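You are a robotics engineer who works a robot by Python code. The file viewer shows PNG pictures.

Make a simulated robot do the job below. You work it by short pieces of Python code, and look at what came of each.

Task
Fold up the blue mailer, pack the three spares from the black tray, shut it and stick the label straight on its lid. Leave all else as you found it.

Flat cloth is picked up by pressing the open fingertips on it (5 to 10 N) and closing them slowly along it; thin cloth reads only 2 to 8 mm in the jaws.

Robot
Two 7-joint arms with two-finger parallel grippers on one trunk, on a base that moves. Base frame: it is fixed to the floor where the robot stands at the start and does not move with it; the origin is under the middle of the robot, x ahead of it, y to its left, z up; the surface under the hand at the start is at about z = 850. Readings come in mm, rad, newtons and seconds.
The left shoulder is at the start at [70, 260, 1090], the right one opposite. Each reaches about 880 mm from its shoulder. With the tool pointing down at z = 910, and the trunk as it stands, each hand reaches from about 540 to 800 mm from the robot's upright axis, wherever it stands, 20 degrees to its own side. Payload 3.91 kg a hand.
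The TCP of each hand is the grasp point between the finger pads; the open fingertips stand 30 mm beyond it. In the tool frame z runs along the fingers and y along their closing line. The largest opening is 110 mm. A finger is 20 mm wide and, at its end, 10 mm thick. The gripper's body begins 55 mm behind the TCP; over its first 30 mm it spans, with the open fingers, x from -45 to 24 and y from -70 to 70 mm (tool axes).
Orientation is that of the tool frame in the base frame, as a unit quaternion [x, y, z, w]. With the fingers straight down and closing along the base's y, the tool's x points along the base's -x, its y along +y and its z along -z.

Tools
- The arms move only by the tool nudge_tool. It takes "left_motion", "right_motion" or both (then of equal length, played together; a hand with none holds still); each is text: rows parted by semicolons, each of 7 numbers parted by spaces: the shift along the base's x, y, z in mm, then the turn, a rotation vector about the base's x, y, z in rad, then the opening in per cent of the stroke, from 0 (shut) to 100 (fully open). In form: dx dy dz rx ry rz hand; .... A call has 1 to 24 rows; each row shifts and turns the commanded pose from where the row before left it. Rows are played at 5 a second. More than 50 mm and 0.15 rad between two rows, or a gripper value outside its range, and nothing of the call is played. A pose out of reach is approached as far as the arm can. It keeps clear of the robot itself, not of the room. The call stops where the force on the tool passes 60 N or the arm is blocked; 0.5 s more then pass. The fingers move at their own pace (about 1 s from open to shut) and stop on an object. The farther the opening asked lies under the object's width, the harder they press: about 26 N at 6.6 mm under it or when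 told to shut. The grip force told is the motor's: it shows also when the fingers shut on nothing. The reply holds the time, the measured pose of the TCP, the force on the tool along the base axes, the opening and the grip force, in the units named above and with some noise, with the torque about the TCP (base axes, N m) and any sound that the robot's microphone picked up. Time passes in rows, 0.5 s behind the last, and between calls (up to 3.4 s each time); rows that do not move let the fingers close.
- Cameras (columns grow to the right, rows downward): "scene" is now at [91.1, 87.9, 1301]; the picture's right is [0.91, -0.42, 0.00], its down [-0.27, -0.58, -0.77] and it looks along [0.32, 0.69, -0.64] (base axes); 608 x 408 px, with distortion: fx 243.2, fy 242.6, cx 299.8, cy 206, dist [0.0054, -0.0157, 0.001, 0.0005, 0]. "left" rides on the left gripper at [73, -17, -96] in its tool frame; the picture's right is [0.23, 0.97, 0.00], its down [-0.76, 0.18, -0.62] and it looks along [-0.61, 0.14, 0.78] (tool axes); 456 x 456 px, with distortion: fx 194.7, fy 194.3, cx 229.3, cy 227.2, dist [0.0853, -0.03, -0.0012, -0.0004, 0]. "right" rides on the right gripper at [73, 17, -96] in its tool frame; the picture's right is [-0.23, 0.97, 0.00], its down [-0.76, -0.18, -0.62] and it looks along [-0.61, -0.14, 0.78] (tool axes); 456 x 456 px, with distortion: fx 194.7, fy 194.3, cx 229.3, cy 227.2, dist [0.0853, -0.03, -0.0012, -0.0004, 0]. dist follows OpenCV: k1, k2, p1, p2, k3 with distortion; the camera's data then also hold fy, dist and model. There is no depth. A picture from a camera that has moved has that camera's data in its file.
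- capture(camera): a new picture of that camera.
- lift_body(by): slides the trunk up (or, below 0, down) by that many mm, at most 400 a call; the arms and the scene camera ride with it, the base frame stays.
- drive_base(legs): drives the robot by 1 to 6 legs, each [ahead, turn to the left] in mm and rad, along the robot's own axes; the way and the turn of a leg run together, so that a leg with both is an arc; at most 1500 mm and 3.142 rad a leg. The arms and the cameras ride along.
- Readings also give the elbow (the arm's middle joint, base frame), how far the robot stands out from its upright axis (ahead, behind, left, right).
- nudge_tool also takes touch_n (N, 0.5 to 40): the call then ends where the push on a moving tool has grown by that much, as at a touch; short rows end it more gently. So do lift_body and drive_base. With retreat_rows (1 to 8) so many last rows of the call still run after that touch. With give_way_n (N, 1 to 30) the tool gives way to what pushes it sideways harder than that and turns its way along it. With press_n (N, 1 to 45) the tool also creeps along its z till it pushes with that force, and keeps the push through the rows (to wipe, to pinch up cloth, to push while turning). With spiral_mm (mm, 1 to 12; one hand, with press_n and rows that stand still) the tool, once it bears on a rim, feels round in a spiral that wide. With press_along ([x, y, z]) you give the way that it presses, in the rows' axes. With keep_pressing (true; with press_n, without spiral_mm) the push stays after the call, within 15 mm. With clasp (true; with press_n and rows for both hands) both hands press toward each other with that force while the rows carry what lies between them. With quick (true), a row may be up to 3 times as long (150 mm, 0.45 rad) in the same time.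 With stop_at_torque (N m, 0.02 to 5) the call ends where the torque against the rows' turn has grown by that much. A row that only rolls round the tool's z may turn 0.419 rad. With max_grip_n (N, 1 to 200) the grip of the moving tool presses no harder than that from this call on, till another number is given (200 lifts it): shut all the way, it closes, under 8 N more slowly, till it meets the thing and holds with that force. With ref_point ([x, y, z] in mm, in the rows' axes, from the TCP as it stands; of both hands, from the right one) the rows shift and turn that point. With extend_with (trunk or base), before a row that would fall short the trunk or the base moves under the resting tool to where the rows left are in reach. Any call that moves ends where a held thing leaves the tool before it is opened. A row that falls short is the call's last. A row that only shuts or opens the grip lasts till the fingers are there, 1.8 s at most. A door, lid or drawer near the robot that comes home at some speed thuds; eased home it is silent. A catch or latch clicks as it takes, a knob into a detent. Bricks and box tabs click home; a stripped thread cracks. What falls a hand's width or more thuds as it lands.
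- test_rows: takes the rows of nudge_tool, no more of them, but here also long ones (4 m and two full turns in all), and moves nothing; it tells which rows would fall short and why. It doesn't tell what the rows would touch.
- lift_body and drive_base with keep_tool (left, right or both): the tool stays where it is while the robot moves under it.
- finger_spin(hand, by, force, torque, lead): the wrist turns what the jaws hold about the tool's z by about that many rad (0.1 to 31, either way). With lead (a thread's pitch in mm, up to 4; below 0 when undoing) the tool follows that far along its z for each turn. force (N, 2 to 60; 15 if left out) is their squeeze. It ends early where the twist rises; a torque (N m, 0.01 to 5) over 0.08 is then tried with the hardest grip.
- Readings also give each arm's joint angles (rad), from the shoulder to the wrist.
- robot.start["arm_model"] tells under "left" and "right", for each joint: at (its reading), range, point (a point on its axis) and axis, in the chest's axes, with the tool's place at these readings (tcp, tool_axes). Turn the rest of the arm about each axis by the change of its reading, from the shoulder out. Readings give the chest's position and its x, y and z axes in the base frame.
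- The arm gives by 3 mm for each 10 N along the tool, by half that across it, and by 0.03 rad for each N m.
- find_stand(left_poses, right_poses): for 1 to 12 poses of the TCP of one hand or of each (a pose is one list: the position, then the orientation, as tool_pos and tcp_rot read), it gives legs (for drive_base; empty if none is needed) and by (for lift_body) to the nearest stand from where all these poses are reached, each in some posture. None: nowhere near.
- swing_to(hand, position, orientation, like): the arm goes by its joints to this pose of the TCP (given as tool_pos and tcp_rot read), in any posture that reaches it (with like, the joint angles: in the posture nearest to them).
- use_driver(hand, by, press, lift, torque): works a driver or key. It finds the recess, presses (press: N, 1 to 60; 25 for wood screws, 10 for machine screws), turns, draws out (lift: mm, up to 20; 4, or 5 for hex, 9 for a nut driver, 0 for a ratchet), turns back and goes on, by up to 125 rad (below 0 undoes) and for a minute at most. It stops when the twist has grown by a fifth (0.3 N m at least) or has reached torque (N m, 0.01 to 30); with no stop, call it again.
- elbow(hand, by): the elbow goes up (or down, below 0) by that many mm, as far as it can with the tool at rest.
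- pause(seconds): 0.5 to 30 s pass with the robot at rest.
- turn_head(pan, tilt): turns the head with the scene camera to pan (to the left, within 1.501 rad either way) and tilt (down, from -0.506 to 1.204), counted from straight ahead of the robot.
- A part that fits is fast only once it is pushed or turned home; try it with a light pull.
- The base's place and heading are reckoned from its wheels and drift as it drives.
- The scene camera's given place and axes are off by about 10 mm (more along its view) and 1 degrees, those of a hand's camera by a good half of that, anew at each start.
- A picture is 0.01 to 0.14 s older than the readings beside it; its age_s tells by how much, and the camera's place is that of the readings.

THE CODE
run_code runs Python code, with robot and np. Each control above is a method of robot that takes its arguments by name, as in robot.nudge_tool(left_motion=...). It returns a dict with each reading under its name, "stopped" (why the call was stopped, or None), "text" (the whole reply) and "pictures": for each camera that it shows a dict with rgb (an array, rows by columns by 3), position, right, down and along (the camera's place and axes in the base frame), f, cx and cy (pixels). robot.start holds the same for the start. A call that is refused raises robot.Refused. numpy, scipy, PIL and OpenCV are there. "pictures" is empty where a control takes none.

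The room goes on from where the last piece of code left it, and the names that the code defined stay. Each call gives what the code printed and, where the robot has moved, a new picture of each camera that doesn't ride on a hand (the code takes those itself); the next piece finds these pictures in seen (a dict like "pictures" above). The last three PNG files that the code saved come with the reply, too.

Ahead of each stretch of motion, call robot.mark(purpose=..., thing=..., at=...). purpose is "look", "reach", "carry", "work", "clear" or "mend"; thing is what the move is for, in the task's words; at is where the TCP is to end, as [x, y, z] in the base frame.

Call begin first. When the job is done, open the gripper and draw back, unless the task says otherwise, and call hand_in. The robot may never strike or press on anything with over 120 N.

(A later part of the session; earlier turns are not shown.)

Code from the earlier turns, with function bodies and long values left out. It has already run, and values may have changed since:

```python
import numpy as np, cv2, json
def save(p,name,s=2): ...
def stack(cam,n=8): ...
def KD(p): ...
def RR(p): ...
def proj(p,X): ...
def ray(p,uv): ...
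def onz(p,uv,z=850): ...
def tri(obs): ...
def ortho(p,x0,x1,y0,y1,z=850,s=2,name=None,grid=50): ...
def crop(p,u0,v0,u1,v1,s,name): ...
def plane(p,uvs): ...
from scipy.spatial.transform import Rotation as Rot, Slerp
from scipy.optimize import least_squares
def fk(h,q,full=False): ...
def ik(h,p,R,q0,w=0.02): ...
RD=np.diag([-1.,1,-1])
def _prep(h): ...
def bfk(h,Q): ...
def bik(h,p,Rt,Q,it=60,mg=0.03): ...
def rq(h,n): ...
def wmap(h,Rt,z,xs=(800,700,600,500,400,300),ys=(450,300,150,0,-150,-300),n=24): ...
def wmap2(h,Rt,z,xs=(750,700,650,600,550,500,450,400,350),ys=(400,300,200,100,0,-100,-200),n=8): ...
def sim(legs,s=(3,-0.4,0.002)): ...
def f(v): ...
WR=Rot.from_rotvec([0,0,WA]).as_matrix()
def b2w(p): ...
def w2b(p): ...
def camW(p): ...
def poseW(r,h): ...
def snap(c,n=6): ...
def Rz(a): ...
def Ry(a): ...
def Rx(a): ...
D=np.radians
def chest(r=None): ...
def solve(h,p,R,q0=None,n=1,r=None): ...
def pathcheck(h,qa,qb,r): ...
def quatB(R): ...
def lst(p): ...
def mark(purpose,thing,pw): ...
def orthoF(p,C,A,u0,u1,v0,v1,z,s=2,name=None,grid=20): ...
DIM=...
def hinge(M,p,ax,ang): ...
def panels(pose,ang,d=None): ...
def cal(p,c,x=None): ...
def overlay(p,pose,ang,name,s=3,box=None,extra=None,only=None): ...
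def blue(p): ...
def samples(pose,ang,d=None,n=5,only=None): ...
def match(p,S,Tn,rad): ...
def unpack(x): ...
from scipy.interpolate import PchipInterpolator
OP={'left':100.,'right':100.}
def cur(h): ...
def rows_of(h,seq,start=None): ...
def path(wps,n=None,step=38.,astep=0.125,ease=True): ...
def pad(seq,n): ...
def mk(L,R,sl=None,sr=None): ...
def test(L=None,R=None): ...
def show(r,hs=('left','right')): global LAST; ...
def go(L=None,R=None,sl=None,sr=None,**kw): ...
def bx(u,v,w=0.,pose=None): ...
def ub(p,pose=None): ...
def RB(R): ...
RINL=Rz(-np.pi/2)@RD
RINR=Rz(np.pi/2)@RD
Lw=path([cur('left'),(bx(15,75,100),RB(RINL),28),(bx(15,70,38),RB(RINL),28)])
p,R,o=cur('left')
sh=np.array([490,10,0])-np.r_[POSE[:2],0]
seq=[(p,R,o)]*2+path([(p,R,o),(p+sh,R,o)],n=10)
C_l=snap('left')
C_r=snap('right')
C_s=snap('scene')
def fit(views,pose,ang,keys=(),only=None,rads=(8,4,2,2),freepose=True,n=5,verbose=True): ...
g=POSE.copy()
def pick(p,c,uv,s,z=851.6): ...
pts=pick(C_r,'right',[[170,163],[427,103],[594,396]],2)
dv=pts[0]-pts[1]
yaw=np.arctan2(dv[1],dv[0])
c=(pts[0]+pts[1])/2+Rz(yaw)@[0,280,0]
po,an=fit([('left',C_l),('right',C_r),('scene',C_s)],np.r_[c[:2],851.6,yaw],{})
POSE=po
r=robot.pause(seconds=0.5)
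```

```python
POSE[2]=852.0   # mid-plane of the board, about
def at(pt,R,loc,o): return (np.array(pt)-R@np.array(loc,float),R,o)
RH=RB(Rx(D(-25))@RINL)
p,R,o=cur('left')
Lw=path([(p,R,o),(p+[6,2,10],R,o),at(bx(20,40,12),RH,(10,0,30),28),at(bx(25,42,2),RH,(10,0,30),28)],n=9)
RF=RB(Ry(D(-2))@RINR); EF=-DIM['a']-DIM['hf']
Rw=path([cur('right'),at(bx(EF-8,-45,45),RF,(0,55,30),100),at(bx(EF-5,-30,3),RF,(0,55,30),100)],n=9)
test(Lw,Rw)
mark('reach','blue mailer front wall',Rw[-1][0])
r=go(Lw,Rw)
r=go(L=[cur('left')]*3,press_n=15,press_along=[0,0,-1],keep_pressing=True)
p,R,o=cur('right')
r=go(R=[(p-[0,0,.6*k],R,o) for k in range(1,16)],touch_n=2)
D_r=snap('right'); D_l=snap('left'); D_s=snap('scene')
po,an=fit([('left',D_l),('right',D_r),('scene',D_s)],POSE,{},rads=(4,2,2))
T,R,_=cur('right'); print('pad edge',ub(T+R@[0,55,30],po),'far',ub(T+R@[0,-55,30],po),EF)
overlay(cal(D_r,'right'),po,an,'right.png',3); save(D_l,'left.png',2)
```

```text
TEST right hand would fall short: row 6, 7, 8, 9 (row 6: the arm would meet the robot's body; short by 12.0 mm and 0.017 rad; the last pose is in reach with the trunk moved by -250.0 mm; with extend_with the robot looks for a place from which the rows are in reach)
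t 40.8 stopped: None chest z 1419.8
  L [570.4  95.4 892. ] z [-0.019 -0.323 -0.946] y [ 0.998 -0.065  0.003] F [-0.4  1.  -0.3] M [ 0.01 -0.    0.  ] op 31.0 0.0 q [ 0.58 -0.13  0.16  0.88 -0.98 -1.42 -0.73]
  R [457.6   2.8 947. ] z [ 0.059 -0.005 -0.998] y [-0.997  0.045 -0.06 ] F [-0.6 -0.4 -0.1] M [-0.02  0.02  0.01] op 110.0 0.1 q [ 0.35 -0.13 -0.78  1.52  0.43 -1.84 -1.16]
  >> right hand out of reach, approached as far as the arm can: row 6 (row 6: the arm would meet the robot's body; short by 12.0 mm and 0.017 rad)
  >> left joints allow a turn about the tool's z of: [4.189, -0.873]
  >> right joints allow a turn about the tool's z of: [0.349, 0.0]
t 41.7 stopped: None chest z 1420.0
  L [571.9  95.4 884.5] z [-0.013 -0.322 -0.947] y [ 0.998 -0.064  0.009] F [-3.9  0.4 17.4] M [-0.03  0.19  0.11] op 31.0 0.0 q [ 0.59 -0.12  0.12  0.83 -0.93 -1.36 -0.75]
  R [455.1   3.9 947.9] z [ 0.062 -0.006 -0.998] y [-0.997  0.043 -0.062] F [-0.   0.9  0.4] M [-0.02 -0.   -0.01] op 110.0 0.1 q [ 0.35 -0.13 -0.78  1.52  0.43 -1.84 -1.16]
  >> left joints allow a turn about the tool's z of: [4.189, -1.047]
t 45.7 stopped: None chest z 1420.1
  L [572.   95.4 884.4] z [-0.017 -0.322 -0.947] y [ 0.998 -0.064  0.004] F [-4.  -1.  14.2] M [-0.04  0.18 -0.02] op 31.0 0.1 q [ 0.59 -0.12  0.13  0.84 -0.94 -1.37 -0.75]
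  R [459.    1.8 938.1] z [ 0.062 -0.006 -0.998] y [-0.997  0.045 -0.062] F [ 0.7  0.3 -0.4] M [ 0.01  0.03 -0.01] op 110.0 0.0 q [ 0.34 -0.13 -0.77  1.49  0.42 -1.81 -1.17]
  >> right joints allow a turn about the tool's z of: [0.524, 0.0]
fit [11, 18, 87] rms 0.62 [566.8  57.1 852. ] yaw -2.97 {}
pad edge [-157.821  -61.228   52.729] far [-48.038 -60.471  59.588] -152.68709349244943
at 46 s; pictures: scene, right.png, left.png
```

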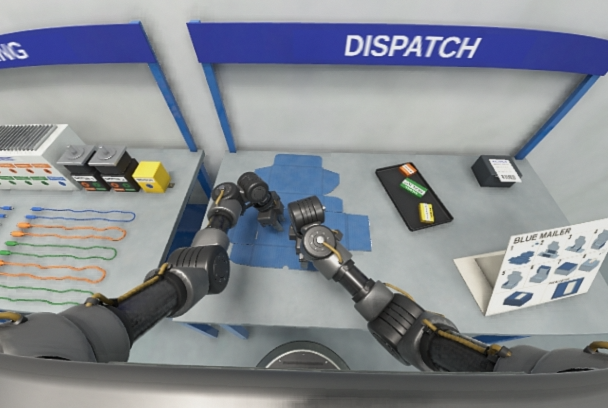

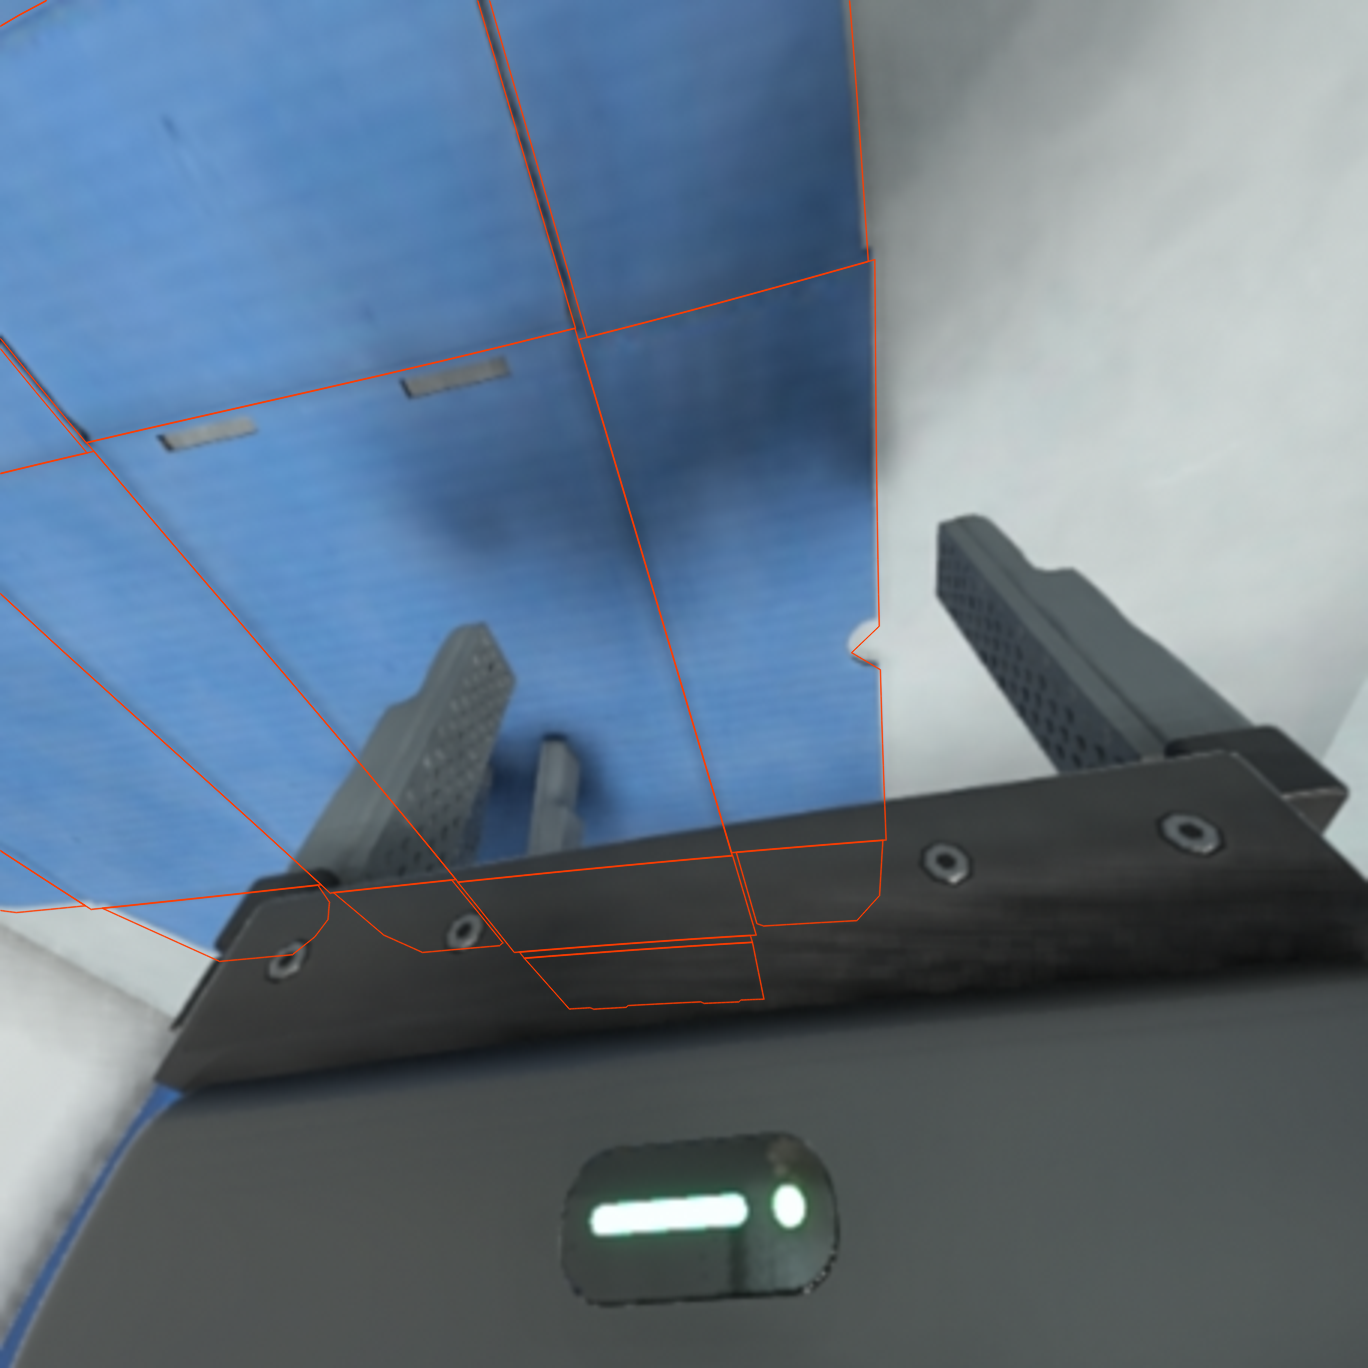

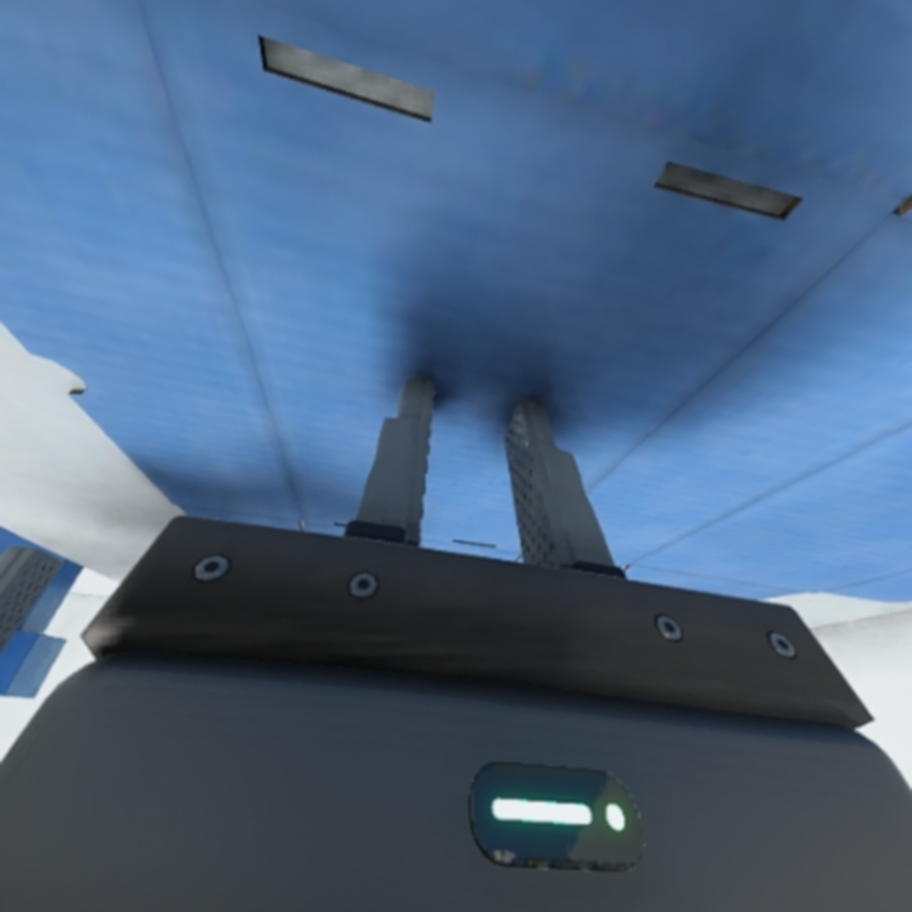

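```python
POSE=po
def tst(L=None,R=None):
    try: return robot.test_rows(**mk(L,R))['text']
    except robot.Refused as e: return 'REFUSED '+str(e)
def arcF(v,R,loc,ths,o=100,rad=None):
    rad=rad or DIM['hf']
    return [at(bx(-DIM['a']-rad*np.cos(D(t)),v,rad*np.sin(D(t))-1),R,loc,o) for t in ths]
for v in(-30,-50,-65,-80,-95,-105):
    seq=path([cur('right'),at(bx(EF-5,v,0),RF,(0,55,30),100)],n=4)+arcF(v,RF,(0,55,30),range(0,141,10))
    print(v,tst(R=seq)[:330])
```

```text
-30 right hand would fall short: row 1, 2, 3, 4, 17, 18, 19 (row 1: the arm would meet the robot's body; short by 11.0 mm and 0.0 rad; another posture of the arm reaches the last pose; with extend_with the robot looks for a place from which the rows are in reach)
-50 right hand would fall short: row 1, 2, 3, 4, 17, 18, 19 (row 1: the arm would meet the robot's body; short by 10.0 mm and 0.0 rad; another posture of the arm reaches the last pose; with extend_with the robot looks for a place from which the rows are in reach)
-65 right hand would fall short: row 1, 2, 3, 4, 17, 18, 19 (row 1: the arm would meet the robot's body; short by 8.0 mm and 0.0 rad; another posture of the arm reaches the last pose; with extend_with the robot looks for a place from which the rows are in reach)
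-80 right hand would fall short: row 1, 2, 3, 4, 17, 18, 19 (row 1: the arm would meet the robot's body; short by 6.0 mm and 0.0 rad; another posture of the arm reaches the last pose; with extend_with the robot looks for a place from which the rows are in reach)
-95 right hand would fall short: row 5 (row 5: the arm would meet the robot's body; short by 4.0 mm and 0.0 rad; another posture of the arm reaches the last pose; with extend_with the robot looks for a place from which the rows are in reach)
-105 every row is in reach
at 46 s; pictures: scene
```

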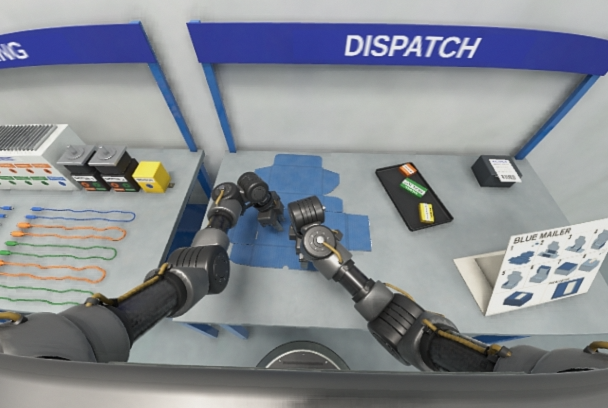

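```python
def go(L=None,R=None,sl=None,sr=None,check=True,**kw):
    if check:
        t=robot.test_rows(**mk(L,R,sl,sr))['text']
        if 'fall short' in t: raise RuntimeError('not moved: '+t)
    if 'press_along' in kw: kw['press_along']=lst(WR@np.array(kw['press_along'],float))
    r=robot.nudge_tool(**mk(L,R,sl,sr),**kw)
    if L: OP['left']=L[-1][2]
    if R: OP['right']=R[-1][2]
    show(r); return r
RF=RB(Ry(D(-2))@RINR); PADP=np.array([0,55,30.])
def padpos(h='right',loc=PADP):
    T,R,_=cur(h); return ub(T+R@np.array(loc,float))
Rw=path([cur('right'),at(bx(EF-7,-98,32),RF,PADP,100),at(bx(EF-5,-105,4),RF,PADP,100)],n=5)
mark('reach','blue mailer front wall',Rw[-1][0])
r=go(R=Rw); print(padpos())
p,R,o=cur('right')
r=go(R=[(p-[0,0,.7*k],R,o) for k in range(1,16)],touch_n=2)
print(padpos(),padpos(loc=[0,-55,30]))
D_r=snap('right'); D_l=snap('left'); D_s=snap('scene')
po,an=fit([('left',D_l),('right',D_r),('scene',D_s)],POSE,{},rads=(4,2,2))
overlay(cal(D_r,'right'),po,an,'right.png',3); crop(D_r,280,140,380,230,10,'c.png')
```

```text
t 47.2 stopped: None chest z 1419.6
  L [572.   95.4 884.4] z [-0.017 -0.322 -0.947] y [ 0.998 -0.064  0.004] F [-3.8  1.1 13.7] M [ 0.05  0.23 -0.01] op 31.0 0.0 q [ 0.59 -0.12  0.13  0.84 -0.94 -1.37 -0.75]
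  R [456.3 -42.8 886.9] z [ 0.032  0.003 -0.999] y [-0.999  0.042 -0.032] F [ 0.2 -0.2  0.4] M [ 0.01 -0.03 -0.03] op 110.0 0.0 q [ 0.26 -0.11 -0.64  1.43  0.46 -1.69 -1.34]
  >> right joints allow a turn about the tool's z of: [0.873, -1.92]
[-159.123 -105.849    3.156]
t 49.5 stopped: stopped in row 9 (right hand): the force on the tool changed by as much as was asked; the commanded pose now lies on the row's line, as far along as the tool got chest z 1419.6
  L [572.1  95.4 884.5] z [-0.017 -0.322 -0.947] y [ 0.998 -0.064  0.004] F [-3.2 -0.1 14.4] M [-0.01  0.17  0.03] op 31.0 0.0 q [ 0.59 -0.12  0.13  0.84 -0.94 -1.37 -0.75]
  R [456.1 -42.1 881.7] z [ 0.029  0.003 -1.   ] y [-0.999  0.042 -0.029] F [-1.1  0.7  2. ] M [-0.02  0.13  0.03] op 110.0 0.0 q [ 0.26 -0.12 -0.63  1.41  0.46 -1.67 -1.34]
  >> right joints allow a turn about the tool's z of: [0.524, -2.094]
  >> stopped in row 9 (right hand): the force on the tool changed by as much as was asked; the commanded pose now lies on the row's line, as far along as the tool got
[-159.434 -105.152   -1.893] [ -49.486 -104.103    1.319]
fit [9, 16, 86] rms 0.35 [565.6  57.  852. ] yaw -2.80 {}
at 50 s; pictures: scene, right.png, c.png
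```

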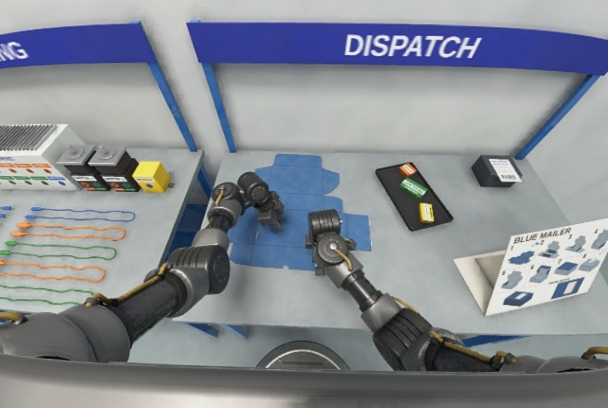

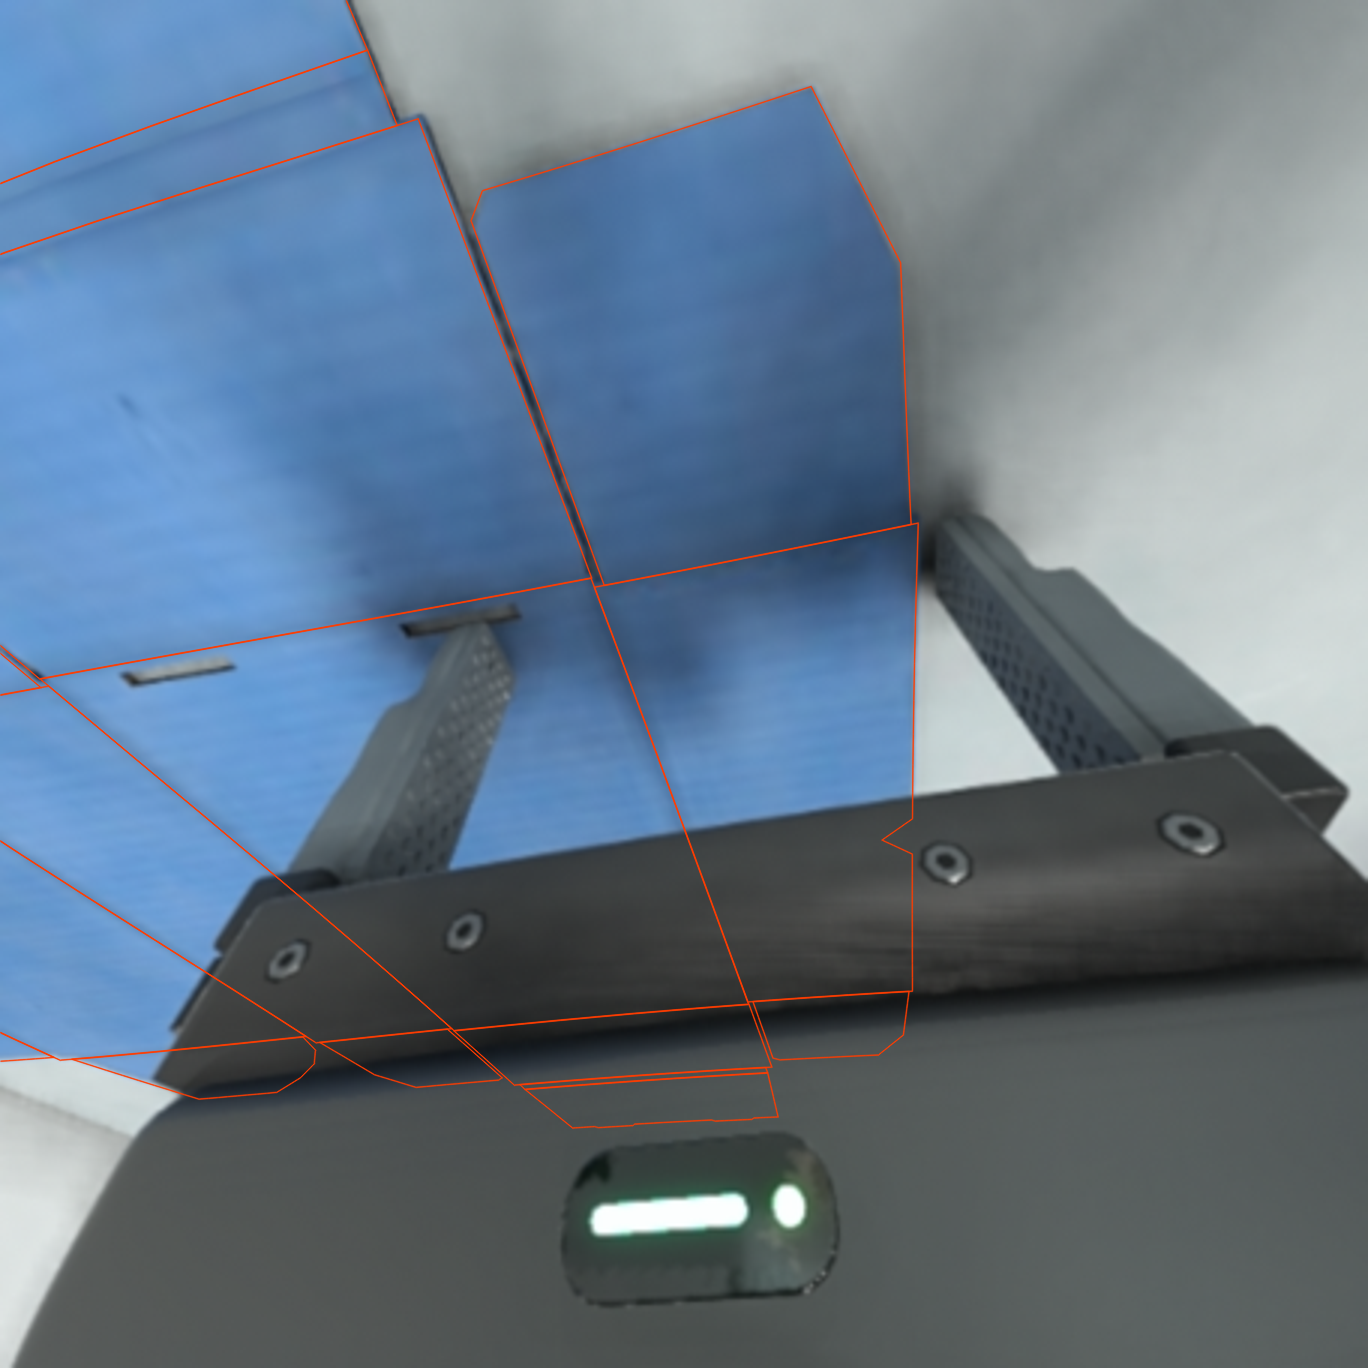

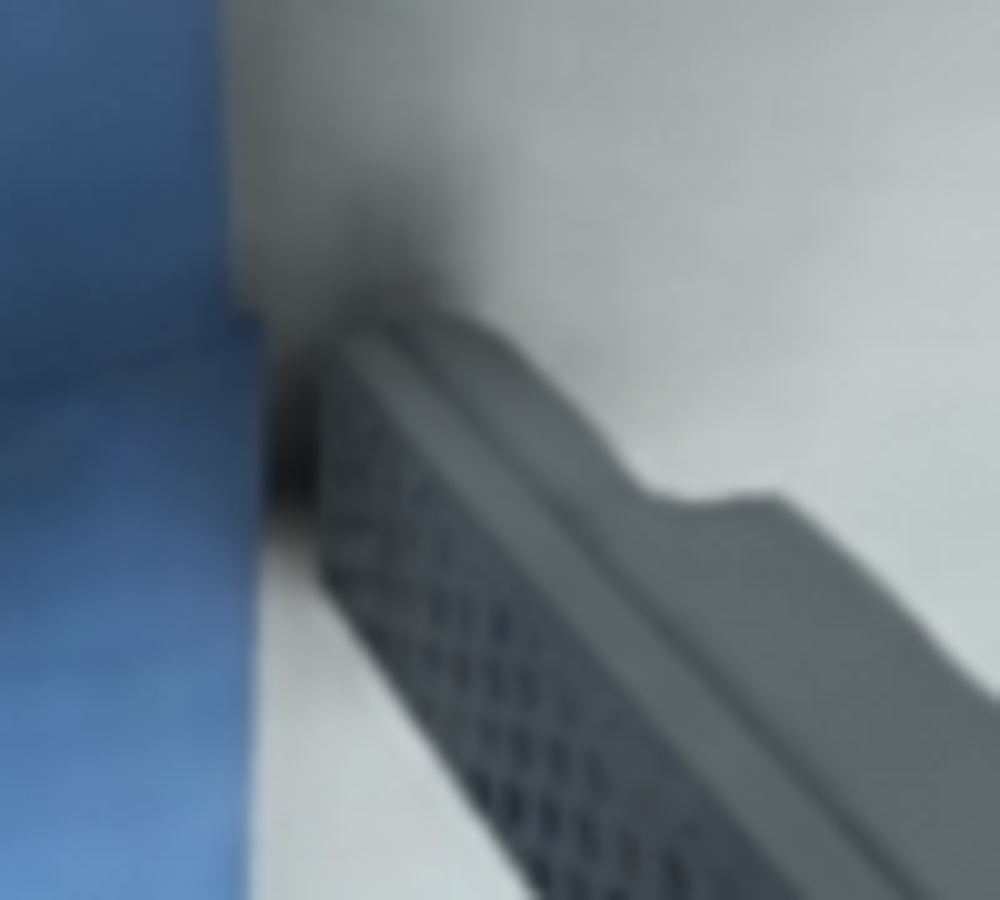

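```python
POSE=po; U=Rz(POSE[3])@[1,0,0]; V=Rz(POSE[3])@[0,1,0]
p,R,o=cur('right')
mark('work','blue mailer front wall',p+6*U)
r=go(R=[(p+U*d+[0,0,.4],R,o) for d in np.r_[1.5,3,np.arange(3.6,10,.6)]],touch_n=3)
print(padpos())
r=robot.pause(seconds=0.6); show(r)
D_r=snap('right'); crop(D_r,280,140,380,230,10,'c.png')
```

```text
t 51.3 stopped: stopped in row 6 (right hand): the force on the tool changed by as much as was asked; the commanded pose now lies on the row's line, as far along as the tool got chest z 1419.6
  L [572.2  95.4 884.5] z [-0.017 -0.322 -0.947] y [ 0.998 -0.064  0.004] F [-3.8  0.6 14.1] M [0.01 0.18 0.02] op 31.0 0.1 q [ 0.59 -0.12  0.13  0.84 -0.94 -1.37 -0.75]
  R [461.4 -41.6 882. ] z [ 0.032  0.003 -0.999] y [-0.999  0.042 -0.032] F [-0.6 -0.9  0.4] M [-0.01  0.03 -0.02] op 110.0 0.1 q [ 0.26 -0.12 -0.62  1.4   0.45 -1.67 -1.34]
  >> right joints allow a turn about the tool's z of: [0.349, -1.92]
  >> stopped in row 6 (right hand): the force on the tool changed by as much as was asked; the commanded pose now lies on the row's line, as far along as the tool got
[-153.315 -103.891   -1.744]
t 51.9 stopped: None chest z 1419.6
  L [572.2  95.4 884.5] z [-0.017 -0.322 -0.947] y [ 0.998 -0.064  0.004] F [-3.  -0.1 14.4] M [0.   0.17 0.03] op 31.0 0.1 q [ 0.59 -0.12  0.13  0.84 -0.94 -1.37 -0.75]
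  R [461.3 -41.5 882.1] z [ 0.032  0.003 -0.999] y [-0.999  0.042 -0.032] F [-0.9 -0.2  0.3] M [0.01 0.01 0.01] op 110.0 0.1 q [ 0.26 -0.12 -0.62  1.4   0.45 -1.67 -1.34]
at 52 s; pictures: scene, c.png
```

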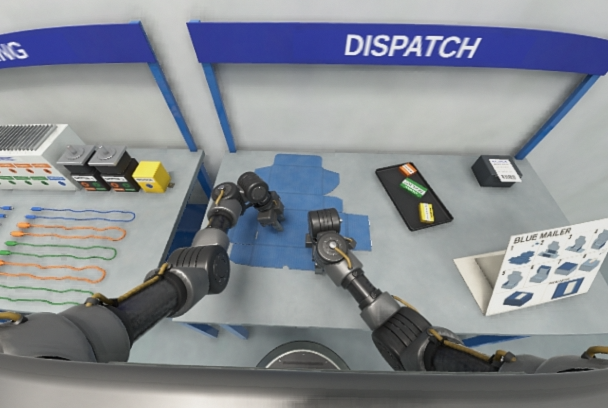

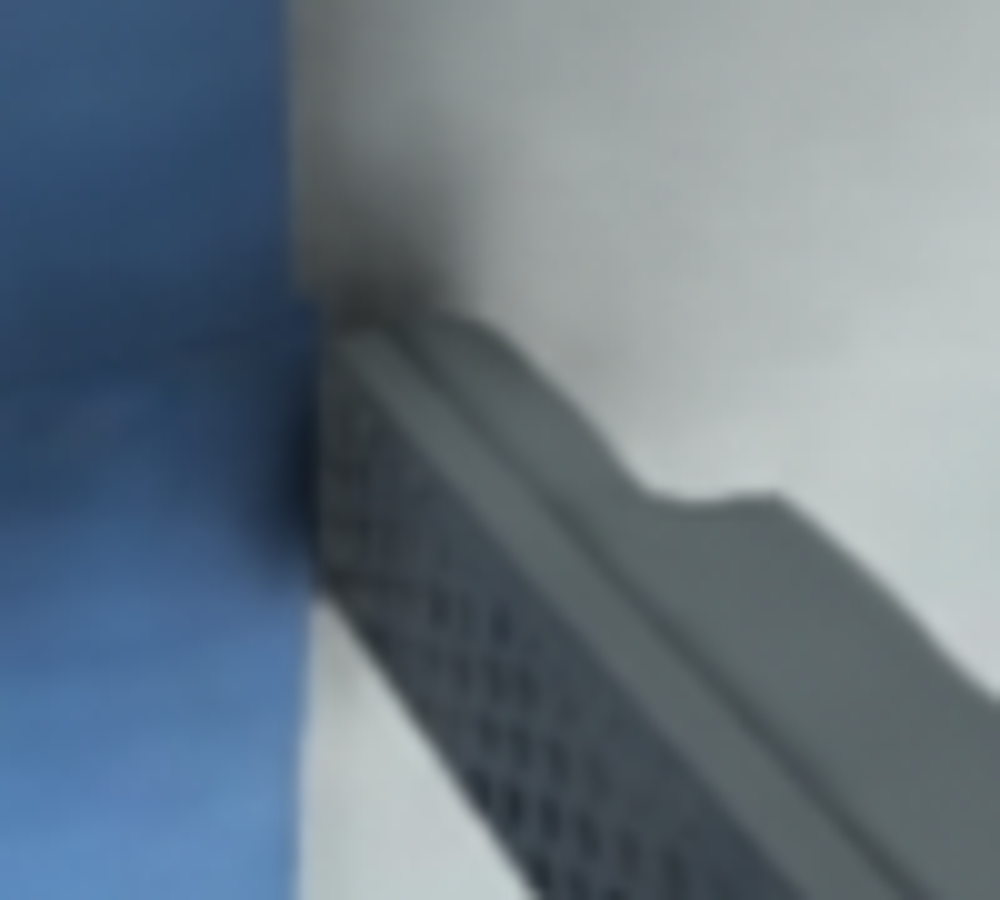

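```python
p,R,o=cur('right'); rad=76.3; Z=np.array([0,0,1.])
ths=[0,0,0,1,2.5,5,8,12,16,20,24,28,32,35]
seq=[(p+U*rad*(1-np.cos(D(t)))+Z*rad*np.sin(D(t)),R,o) for t in ths]
mark('work','blue mailer front wall',seq[-1][0])
r=go(R=seq,press_n=5,press_along=U)
print(padpos())
r=robot.pause(seconds=0.6); show(r)
D_r=snap('right'); D_l=snap('left'); D_s=snap('scene')
overlay(cal(D_r,'right'),POSE,{'F':35},'right.png',2); overlay(cal(D_l,'left'),POSE,{'F':35},'left.png',2)
```

```text
t 55.0 stopped: None chest z 1419.6
  L [572.9  96.4 884.2] z [-0.014 -0.323 -0.946] y [ 0.998 -0.062  0.006] F [-0.6  0.3 15.3] M [-0.01  0.14  0.05] op 30.9 0.1 q [ 0.59 -0.12  0.13  0.84 -0.94 -1.37 -0.75]
  R [486.3 -44.6 926.7] z [ 0.03   0.001 -1.   ] y [-0.998  0.049 -0.03 ] F [-0.6 -0.3  0. ] M [-0.   -0.03 -0.01] op 110.0 0.1 q [ 0.35 -0.12 -0.62  1.44  0.44 -1.79 -1.32]
  >> right joints allow a turn about the tool's z of: [0.698, -0.698]
[-128.282 -105.263   43.043]
t 55.6 stopped: None chest z 1419.6
  L [572.9  96.4 884.2] z [-0.014 -0.323 -0.946] y [ 0.998 -0.062  0.006] F [ 0.2  0.5 16.1] M [0.05 0.13 0.08] op 30.9 0.1 q [ 0.59 -0.12  0.13  0.84 -0.94 -1.37 -0.75]
  R [486.  -44.5 926.4] z [ 0.03   0.001 -1.   ] y [-0.998  0.049 -0.03 ] F [-0.6  0.5 -0.4] M [-0.03  0.   -0.04] op 110.0 0.0 q [ 0.35 -0.12 -0.62  1.44  0.44 -1.78 -1.32]
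at 56 s; pictures: scene, right.png, left.png
```

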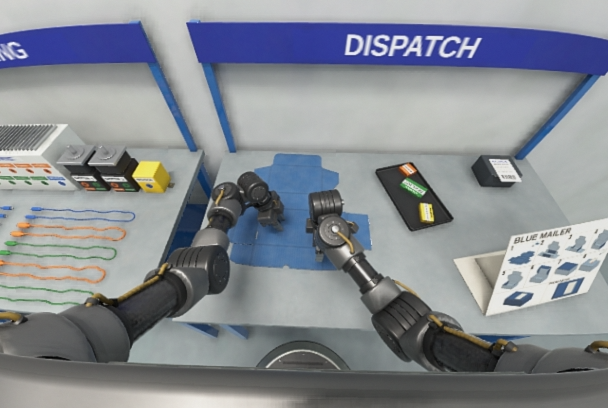

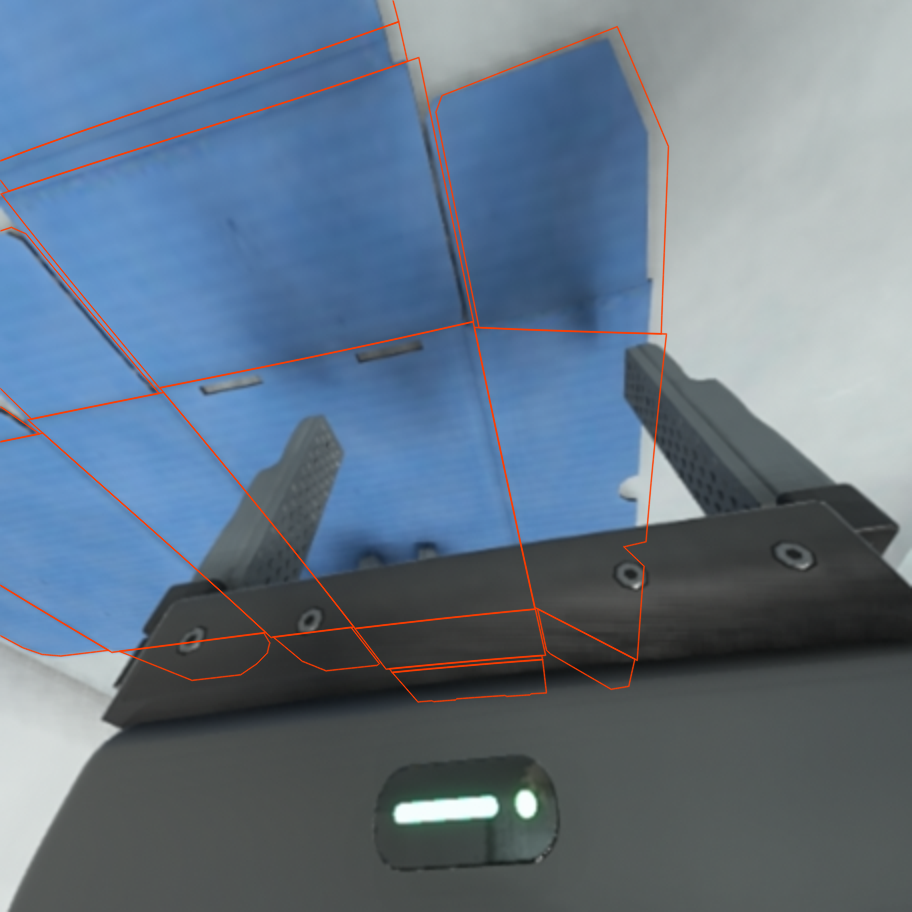

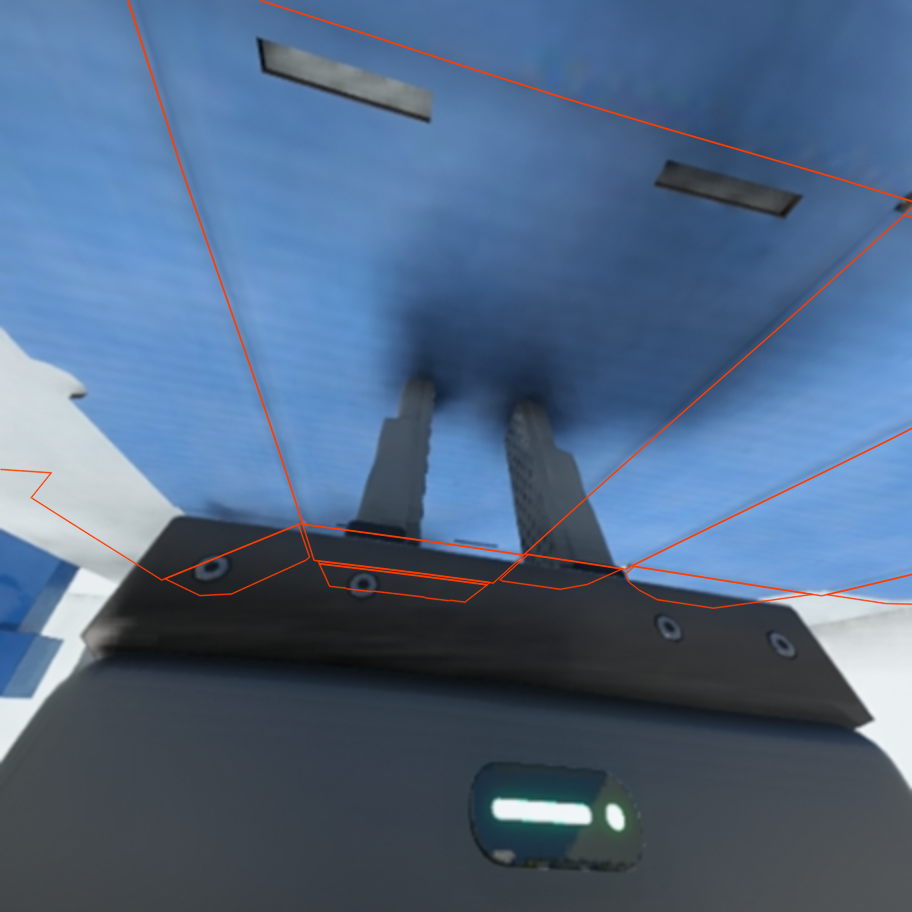

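```python
po,an=fit([('left',D_l),('right',D_r),('scene',D_s)],POSE,{},keys=['F'],rads=(8,4,2,2),n=8)
overlay(cal(D_r,'right'),po,an,'right.png',3); overlay(cal(D_l,'left'),po,an,'left.png',2)
```

```text
fit [18, 34, 115] rms 0.55 [569.1  57.3 852. ] yaw -2.38 {'F': 1.5}
at 56 s; pictures: right.png, left.png
```

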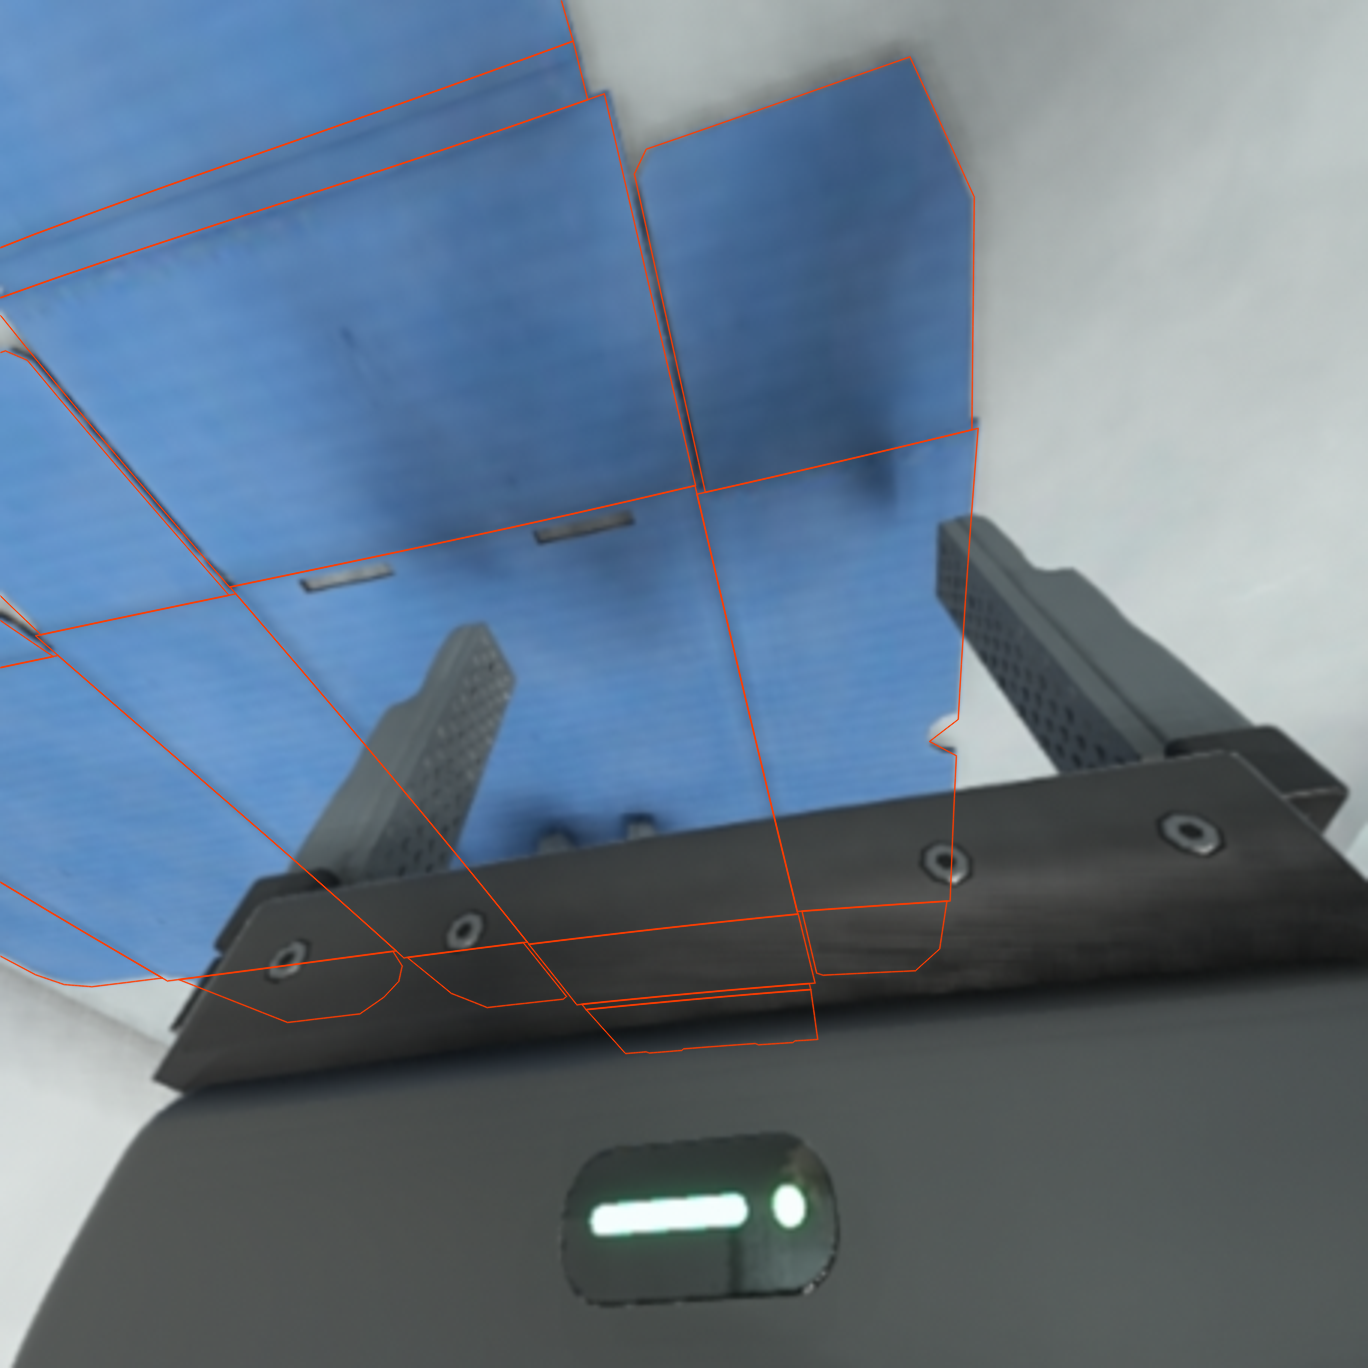

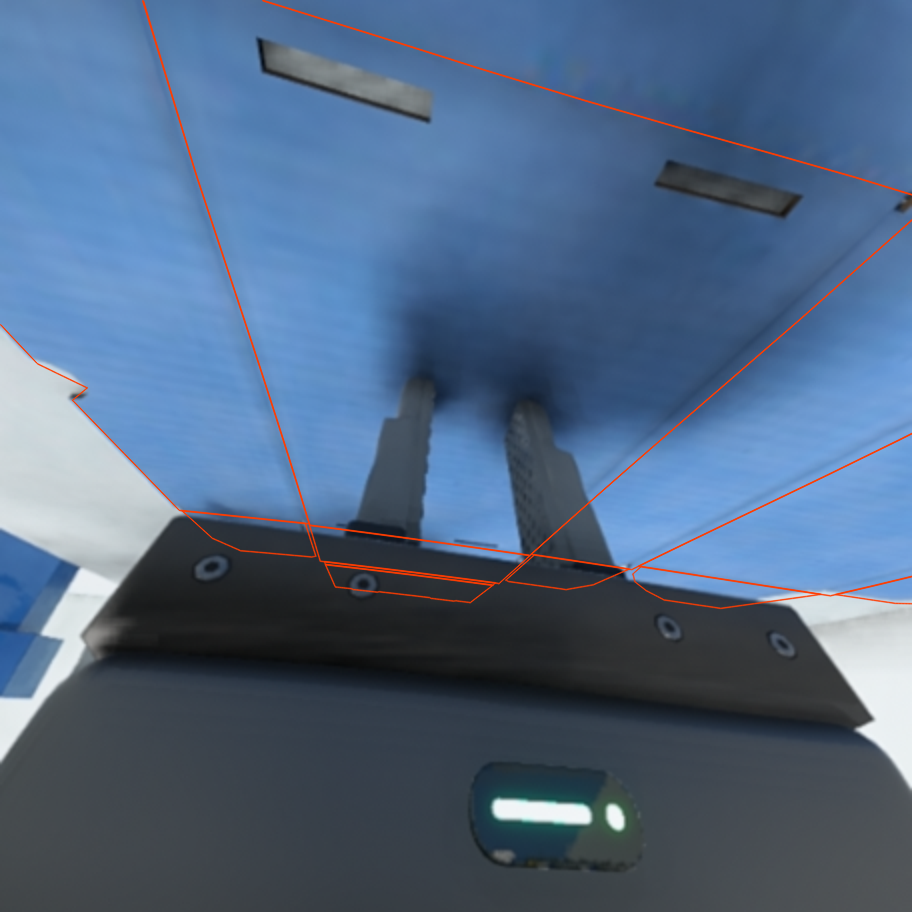

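```python
POSE=np.array([568.0,57.3,851.5,D(-2.3)]); U=Rz(POSE[3])@[1,0,0]; V=Rz(POSE[3])@[0,1,0]
RF=RB(Ry(D(-2.3))@RINR)
mark('mend','blue mailer front wall',at(bx(EF,-104,-1.4),RF,PADP,100)[0])
r=go(L=[cur('left')]*3,press_n=32,press_along=[0,0,-1],keep_pressing=True)
Rw=path([cur('right'),at(bx(EF-3,-104,18),RF,PADP,100),at(bx(EF-3.5,-104,1),RF,PADP,100)],n=4)
r=go(R=Rw); print(padpos())
p,R,o=cur('right')
r=go(R=[(p-[0,0,.7*k],R,o) for k in range(1,12)],touch_n=2); print(padpos())
p,R,o=cur('right')
r=go(R=[(p+U*d+[0,0,.1],R,o) for d in np.r_[1.2,np.arange(2,9,.7)]],touch_n=3); print(padpos())
def Fw(r,h): return (np.array(r[h+'_contact_force'])@WR)@Rz(POSE[3])
def lift_stage(t0,t1,ths,n):
    p,R,o=cur('right'); rad=76.3
    f=lambda t: U*rad*(-np.cos(D(t)))+Z*rad*np.sin(D(t))
    tm=D((t0+t1)/2)
    r=go(R=[(p+f(t)-f(t0),R,o) for t in ths],press_n=n,press_along=U*np.cos(tm)-Z*np.sin(tm),keep_pressing=True,check=False)
    q=padpos(); F=-Fw(r,'right'); a=np.arctan2(q[2]+1.3,-DIM['a']-q[0])
    print('pad',q,'angle %.1f radius %.1f'%(np.degrees(a),np.hypot(q[2]+1.3,-DIM['a']-q[0])),'Fr %.2f Ft %.2f'%(F[0]*np.cos(a)-F[2]*np.sin(a),F[0]*np.sin(a)+F[2]*np.cos(a)))
    return np.degrees(a),F[0]*np.cos(a)-F[2]*np.sin(a)
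a,fr=lift_stage(0,10,[0,0,0,2,5,8,10,10,10],10)
E1=snap('right',1)
if fr>5:
    a,fr=lift_stage(a,28,[15,20,25,28,28,28],10)
E2=snap('right',1); E2l=snap('left',1)
save(E1,'c.png'); save(E2,'right.png'); save(E2l,'left.png')
```

```text
t 56.4 stopped: None chest z 1420.3
  L [572.8  96.3 884.1] z [-0.014 -0.323 -0.946] y [ 0.998 -0.062  0.006] F [-4.3  0.4 32. ] M [0.05 0.37 0.09] op 30.9 0.0 q [ 0.6  -0.11  0.12  0.83 -0.92 -1.36 -0.75]
  R [483.8 -44.3 927.2] z [ 0.032  0.003 -0.999] y [-0.998  0.048 -0.032] F [-0.  -0.4 -0.5] M [0.01 0.01 0.05] op 110.0 0.2 q [ 0.34 -0.12 -0.62  1.44  0.44 -1.78 -1.32]
  >> left joints allow a turn about the tool's z of: [4.189, -1.222]
t 58.4 stopped: None chest z 1420.1
  L [572.8  96.3 884.1] z [-0.014 -0.323 -0.946] y [ 0.998 -0.062  0.006] F [-3.   0.8 31.1] M [0.04 0.37 0.08] op 30.9 0.0 q [ 0.6  -0.11  0.12  0.82 -0.92 -1.36 -0.75]
  R [463.4 -42.1 883.7] z [ 0.037 -0.008 -0.999] y [-0.998  0.04  -0.038] F [-1.1  0.2 -1.1] M [-0.01  0.   -0.04] op 110.0 0.0 q [ 0.28 -0.12 -0.63  1.39  0.42 -1.66 -1.32]
  >> right joints allow a turn about the tool's z of: [0.349, -2.094]
[-154.343 -103.735    0.154]
t 59.8 stopped: stopped in row 5 (right hand): the force on the tool changed by as much as was asked; the commanded pose now lies on the row's line, as far along as the tool got chest z 1420.1
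  L [572.8  96.3 884.1] z [-0.014 -0.323 -0.946] y [ 0.998 -0.062  0.006] F [-3.4  0.9 31.4] M [0.03 0.36 0.09] op 30.9 0.0 q [ 0.6  -0.11  0.12  0.82 -0.92 -1.36 -0.75]
  R [463.6 -42.2 883.2] z [ 0.035 -0.005 -0.999] y [-0.999  0.041 -0.035] F [-2.  -0.3  1.4] M [0.02 0.13 0.  ] op 110.0 0.0 q [ 0.28 -0.12 -0.62  1.38  0.42 -1.66 -1.32]
  >> right joints allow a turn about the tool's z of: [0.349, -2.094]
  >> stopped in row 5 (right hand): the force on the tool changed by as much as was asked; the commanded pose now lies on the row's line, as far along as the tool got
[-154.228 -103.691   -0.218]
t 61.1 stopped: stopped in row 4 (right hand): the force on the tool changed by as much as was asked; the commanded pose now lies on the row's line, as far along as the tool got chest z 1420.2
  L [572.8  96.3 884.1] z [-0.014 -0.323 -0.946] y [ 0.998 -0.062  0.006] F [-3.9  0.  34.5] M [0.02 0.38 0.1 ] op 30.9 0.1 q [ 0.6  -0.11  0.11  0.82 -0.92 -1.36 -0.76]
  R [463.6 -42.3 883.3] z [ 0.038 -0.006 -0.999] y [-0.998  0.042 -0.038] F [-0.4  0.1  1.3] M [ 0.04  0.1  -0.07] op 110.0 0.0 q [ 0.28 -0.12 -0.62  1.38  0.42 -1.66 -1.32]
  >> right joints allow a turn about the tool's z of: [0.349, -2.094]
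  >> stopped in row 4 (right hand): the force on the tool changed by as much as was asked; the commanded pose now lies on the row's line, as far along as the tool got
[-154.168 -103.713   -0.267]
t 63.2 stopped: None chest z 1420.1
  L [574.1  96.5 883.8] z [-0.011 -0.323 -0.946] y [ 0.998 -0.061  0.009] F [ 0.1  1.  31.2] M [0.03 0.37 0.23] op 30.9 0.1 q [ 0.6  -0.11  0.11  0.82 -0.92 -1.35 -0.76]
  R [467.7 -42.7 894.4] z [ 0.028 -0.01  -1.   ] y [-0.999  0.035 -0.029] F [-7.7 -2.4 -0.9] M [-0.08  0.2   0.19] op 110.0 0.2 q [ 0.3  -0.12 -0.62  1.4   0.41 -1.7  -1.31]
  >> right joints allow a turn about the tool's z of: [0.698, -1.396]
pad [-150.271 -104.532   11.331] angle 9.8 radius 74.5 Fr 7.30 Ft 2.17
t 64.6 stopped: None chest z 1420.1
  L [575.2  96.7 885.1] z [-0.009 -0.322 -0.947] y [ 0.998 -0.061  0.011] F [ 2.4  0.8 30.2] M [0.05 0.29 0.06] op 30.6 0.1 q [ 0.6  -0.11  0.11  0.82 -0.92 -1.35 -0.76]
  R [476.5 -43.2 916. ] z [ 0.028 -0.012 -1.   ] y [-0.999  0.032 -0.028] F [-9.5 -2.7 -0.7] M [-0.14  0.21  0.24] op 110.0 0.1 q [ 0.33 -0.12 -0.63  1.44  0.41 -1.77 -1.31]
  >> right joints allow a turn about the tool's z of: [0.873, -0.873]
pad [-141.547 -104.837   32.955] angle 27.9 radius 73.2 Fr 7.94 Ft 4.99
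at 65 s; pictures: scene, c.png, right.png, left.png
```

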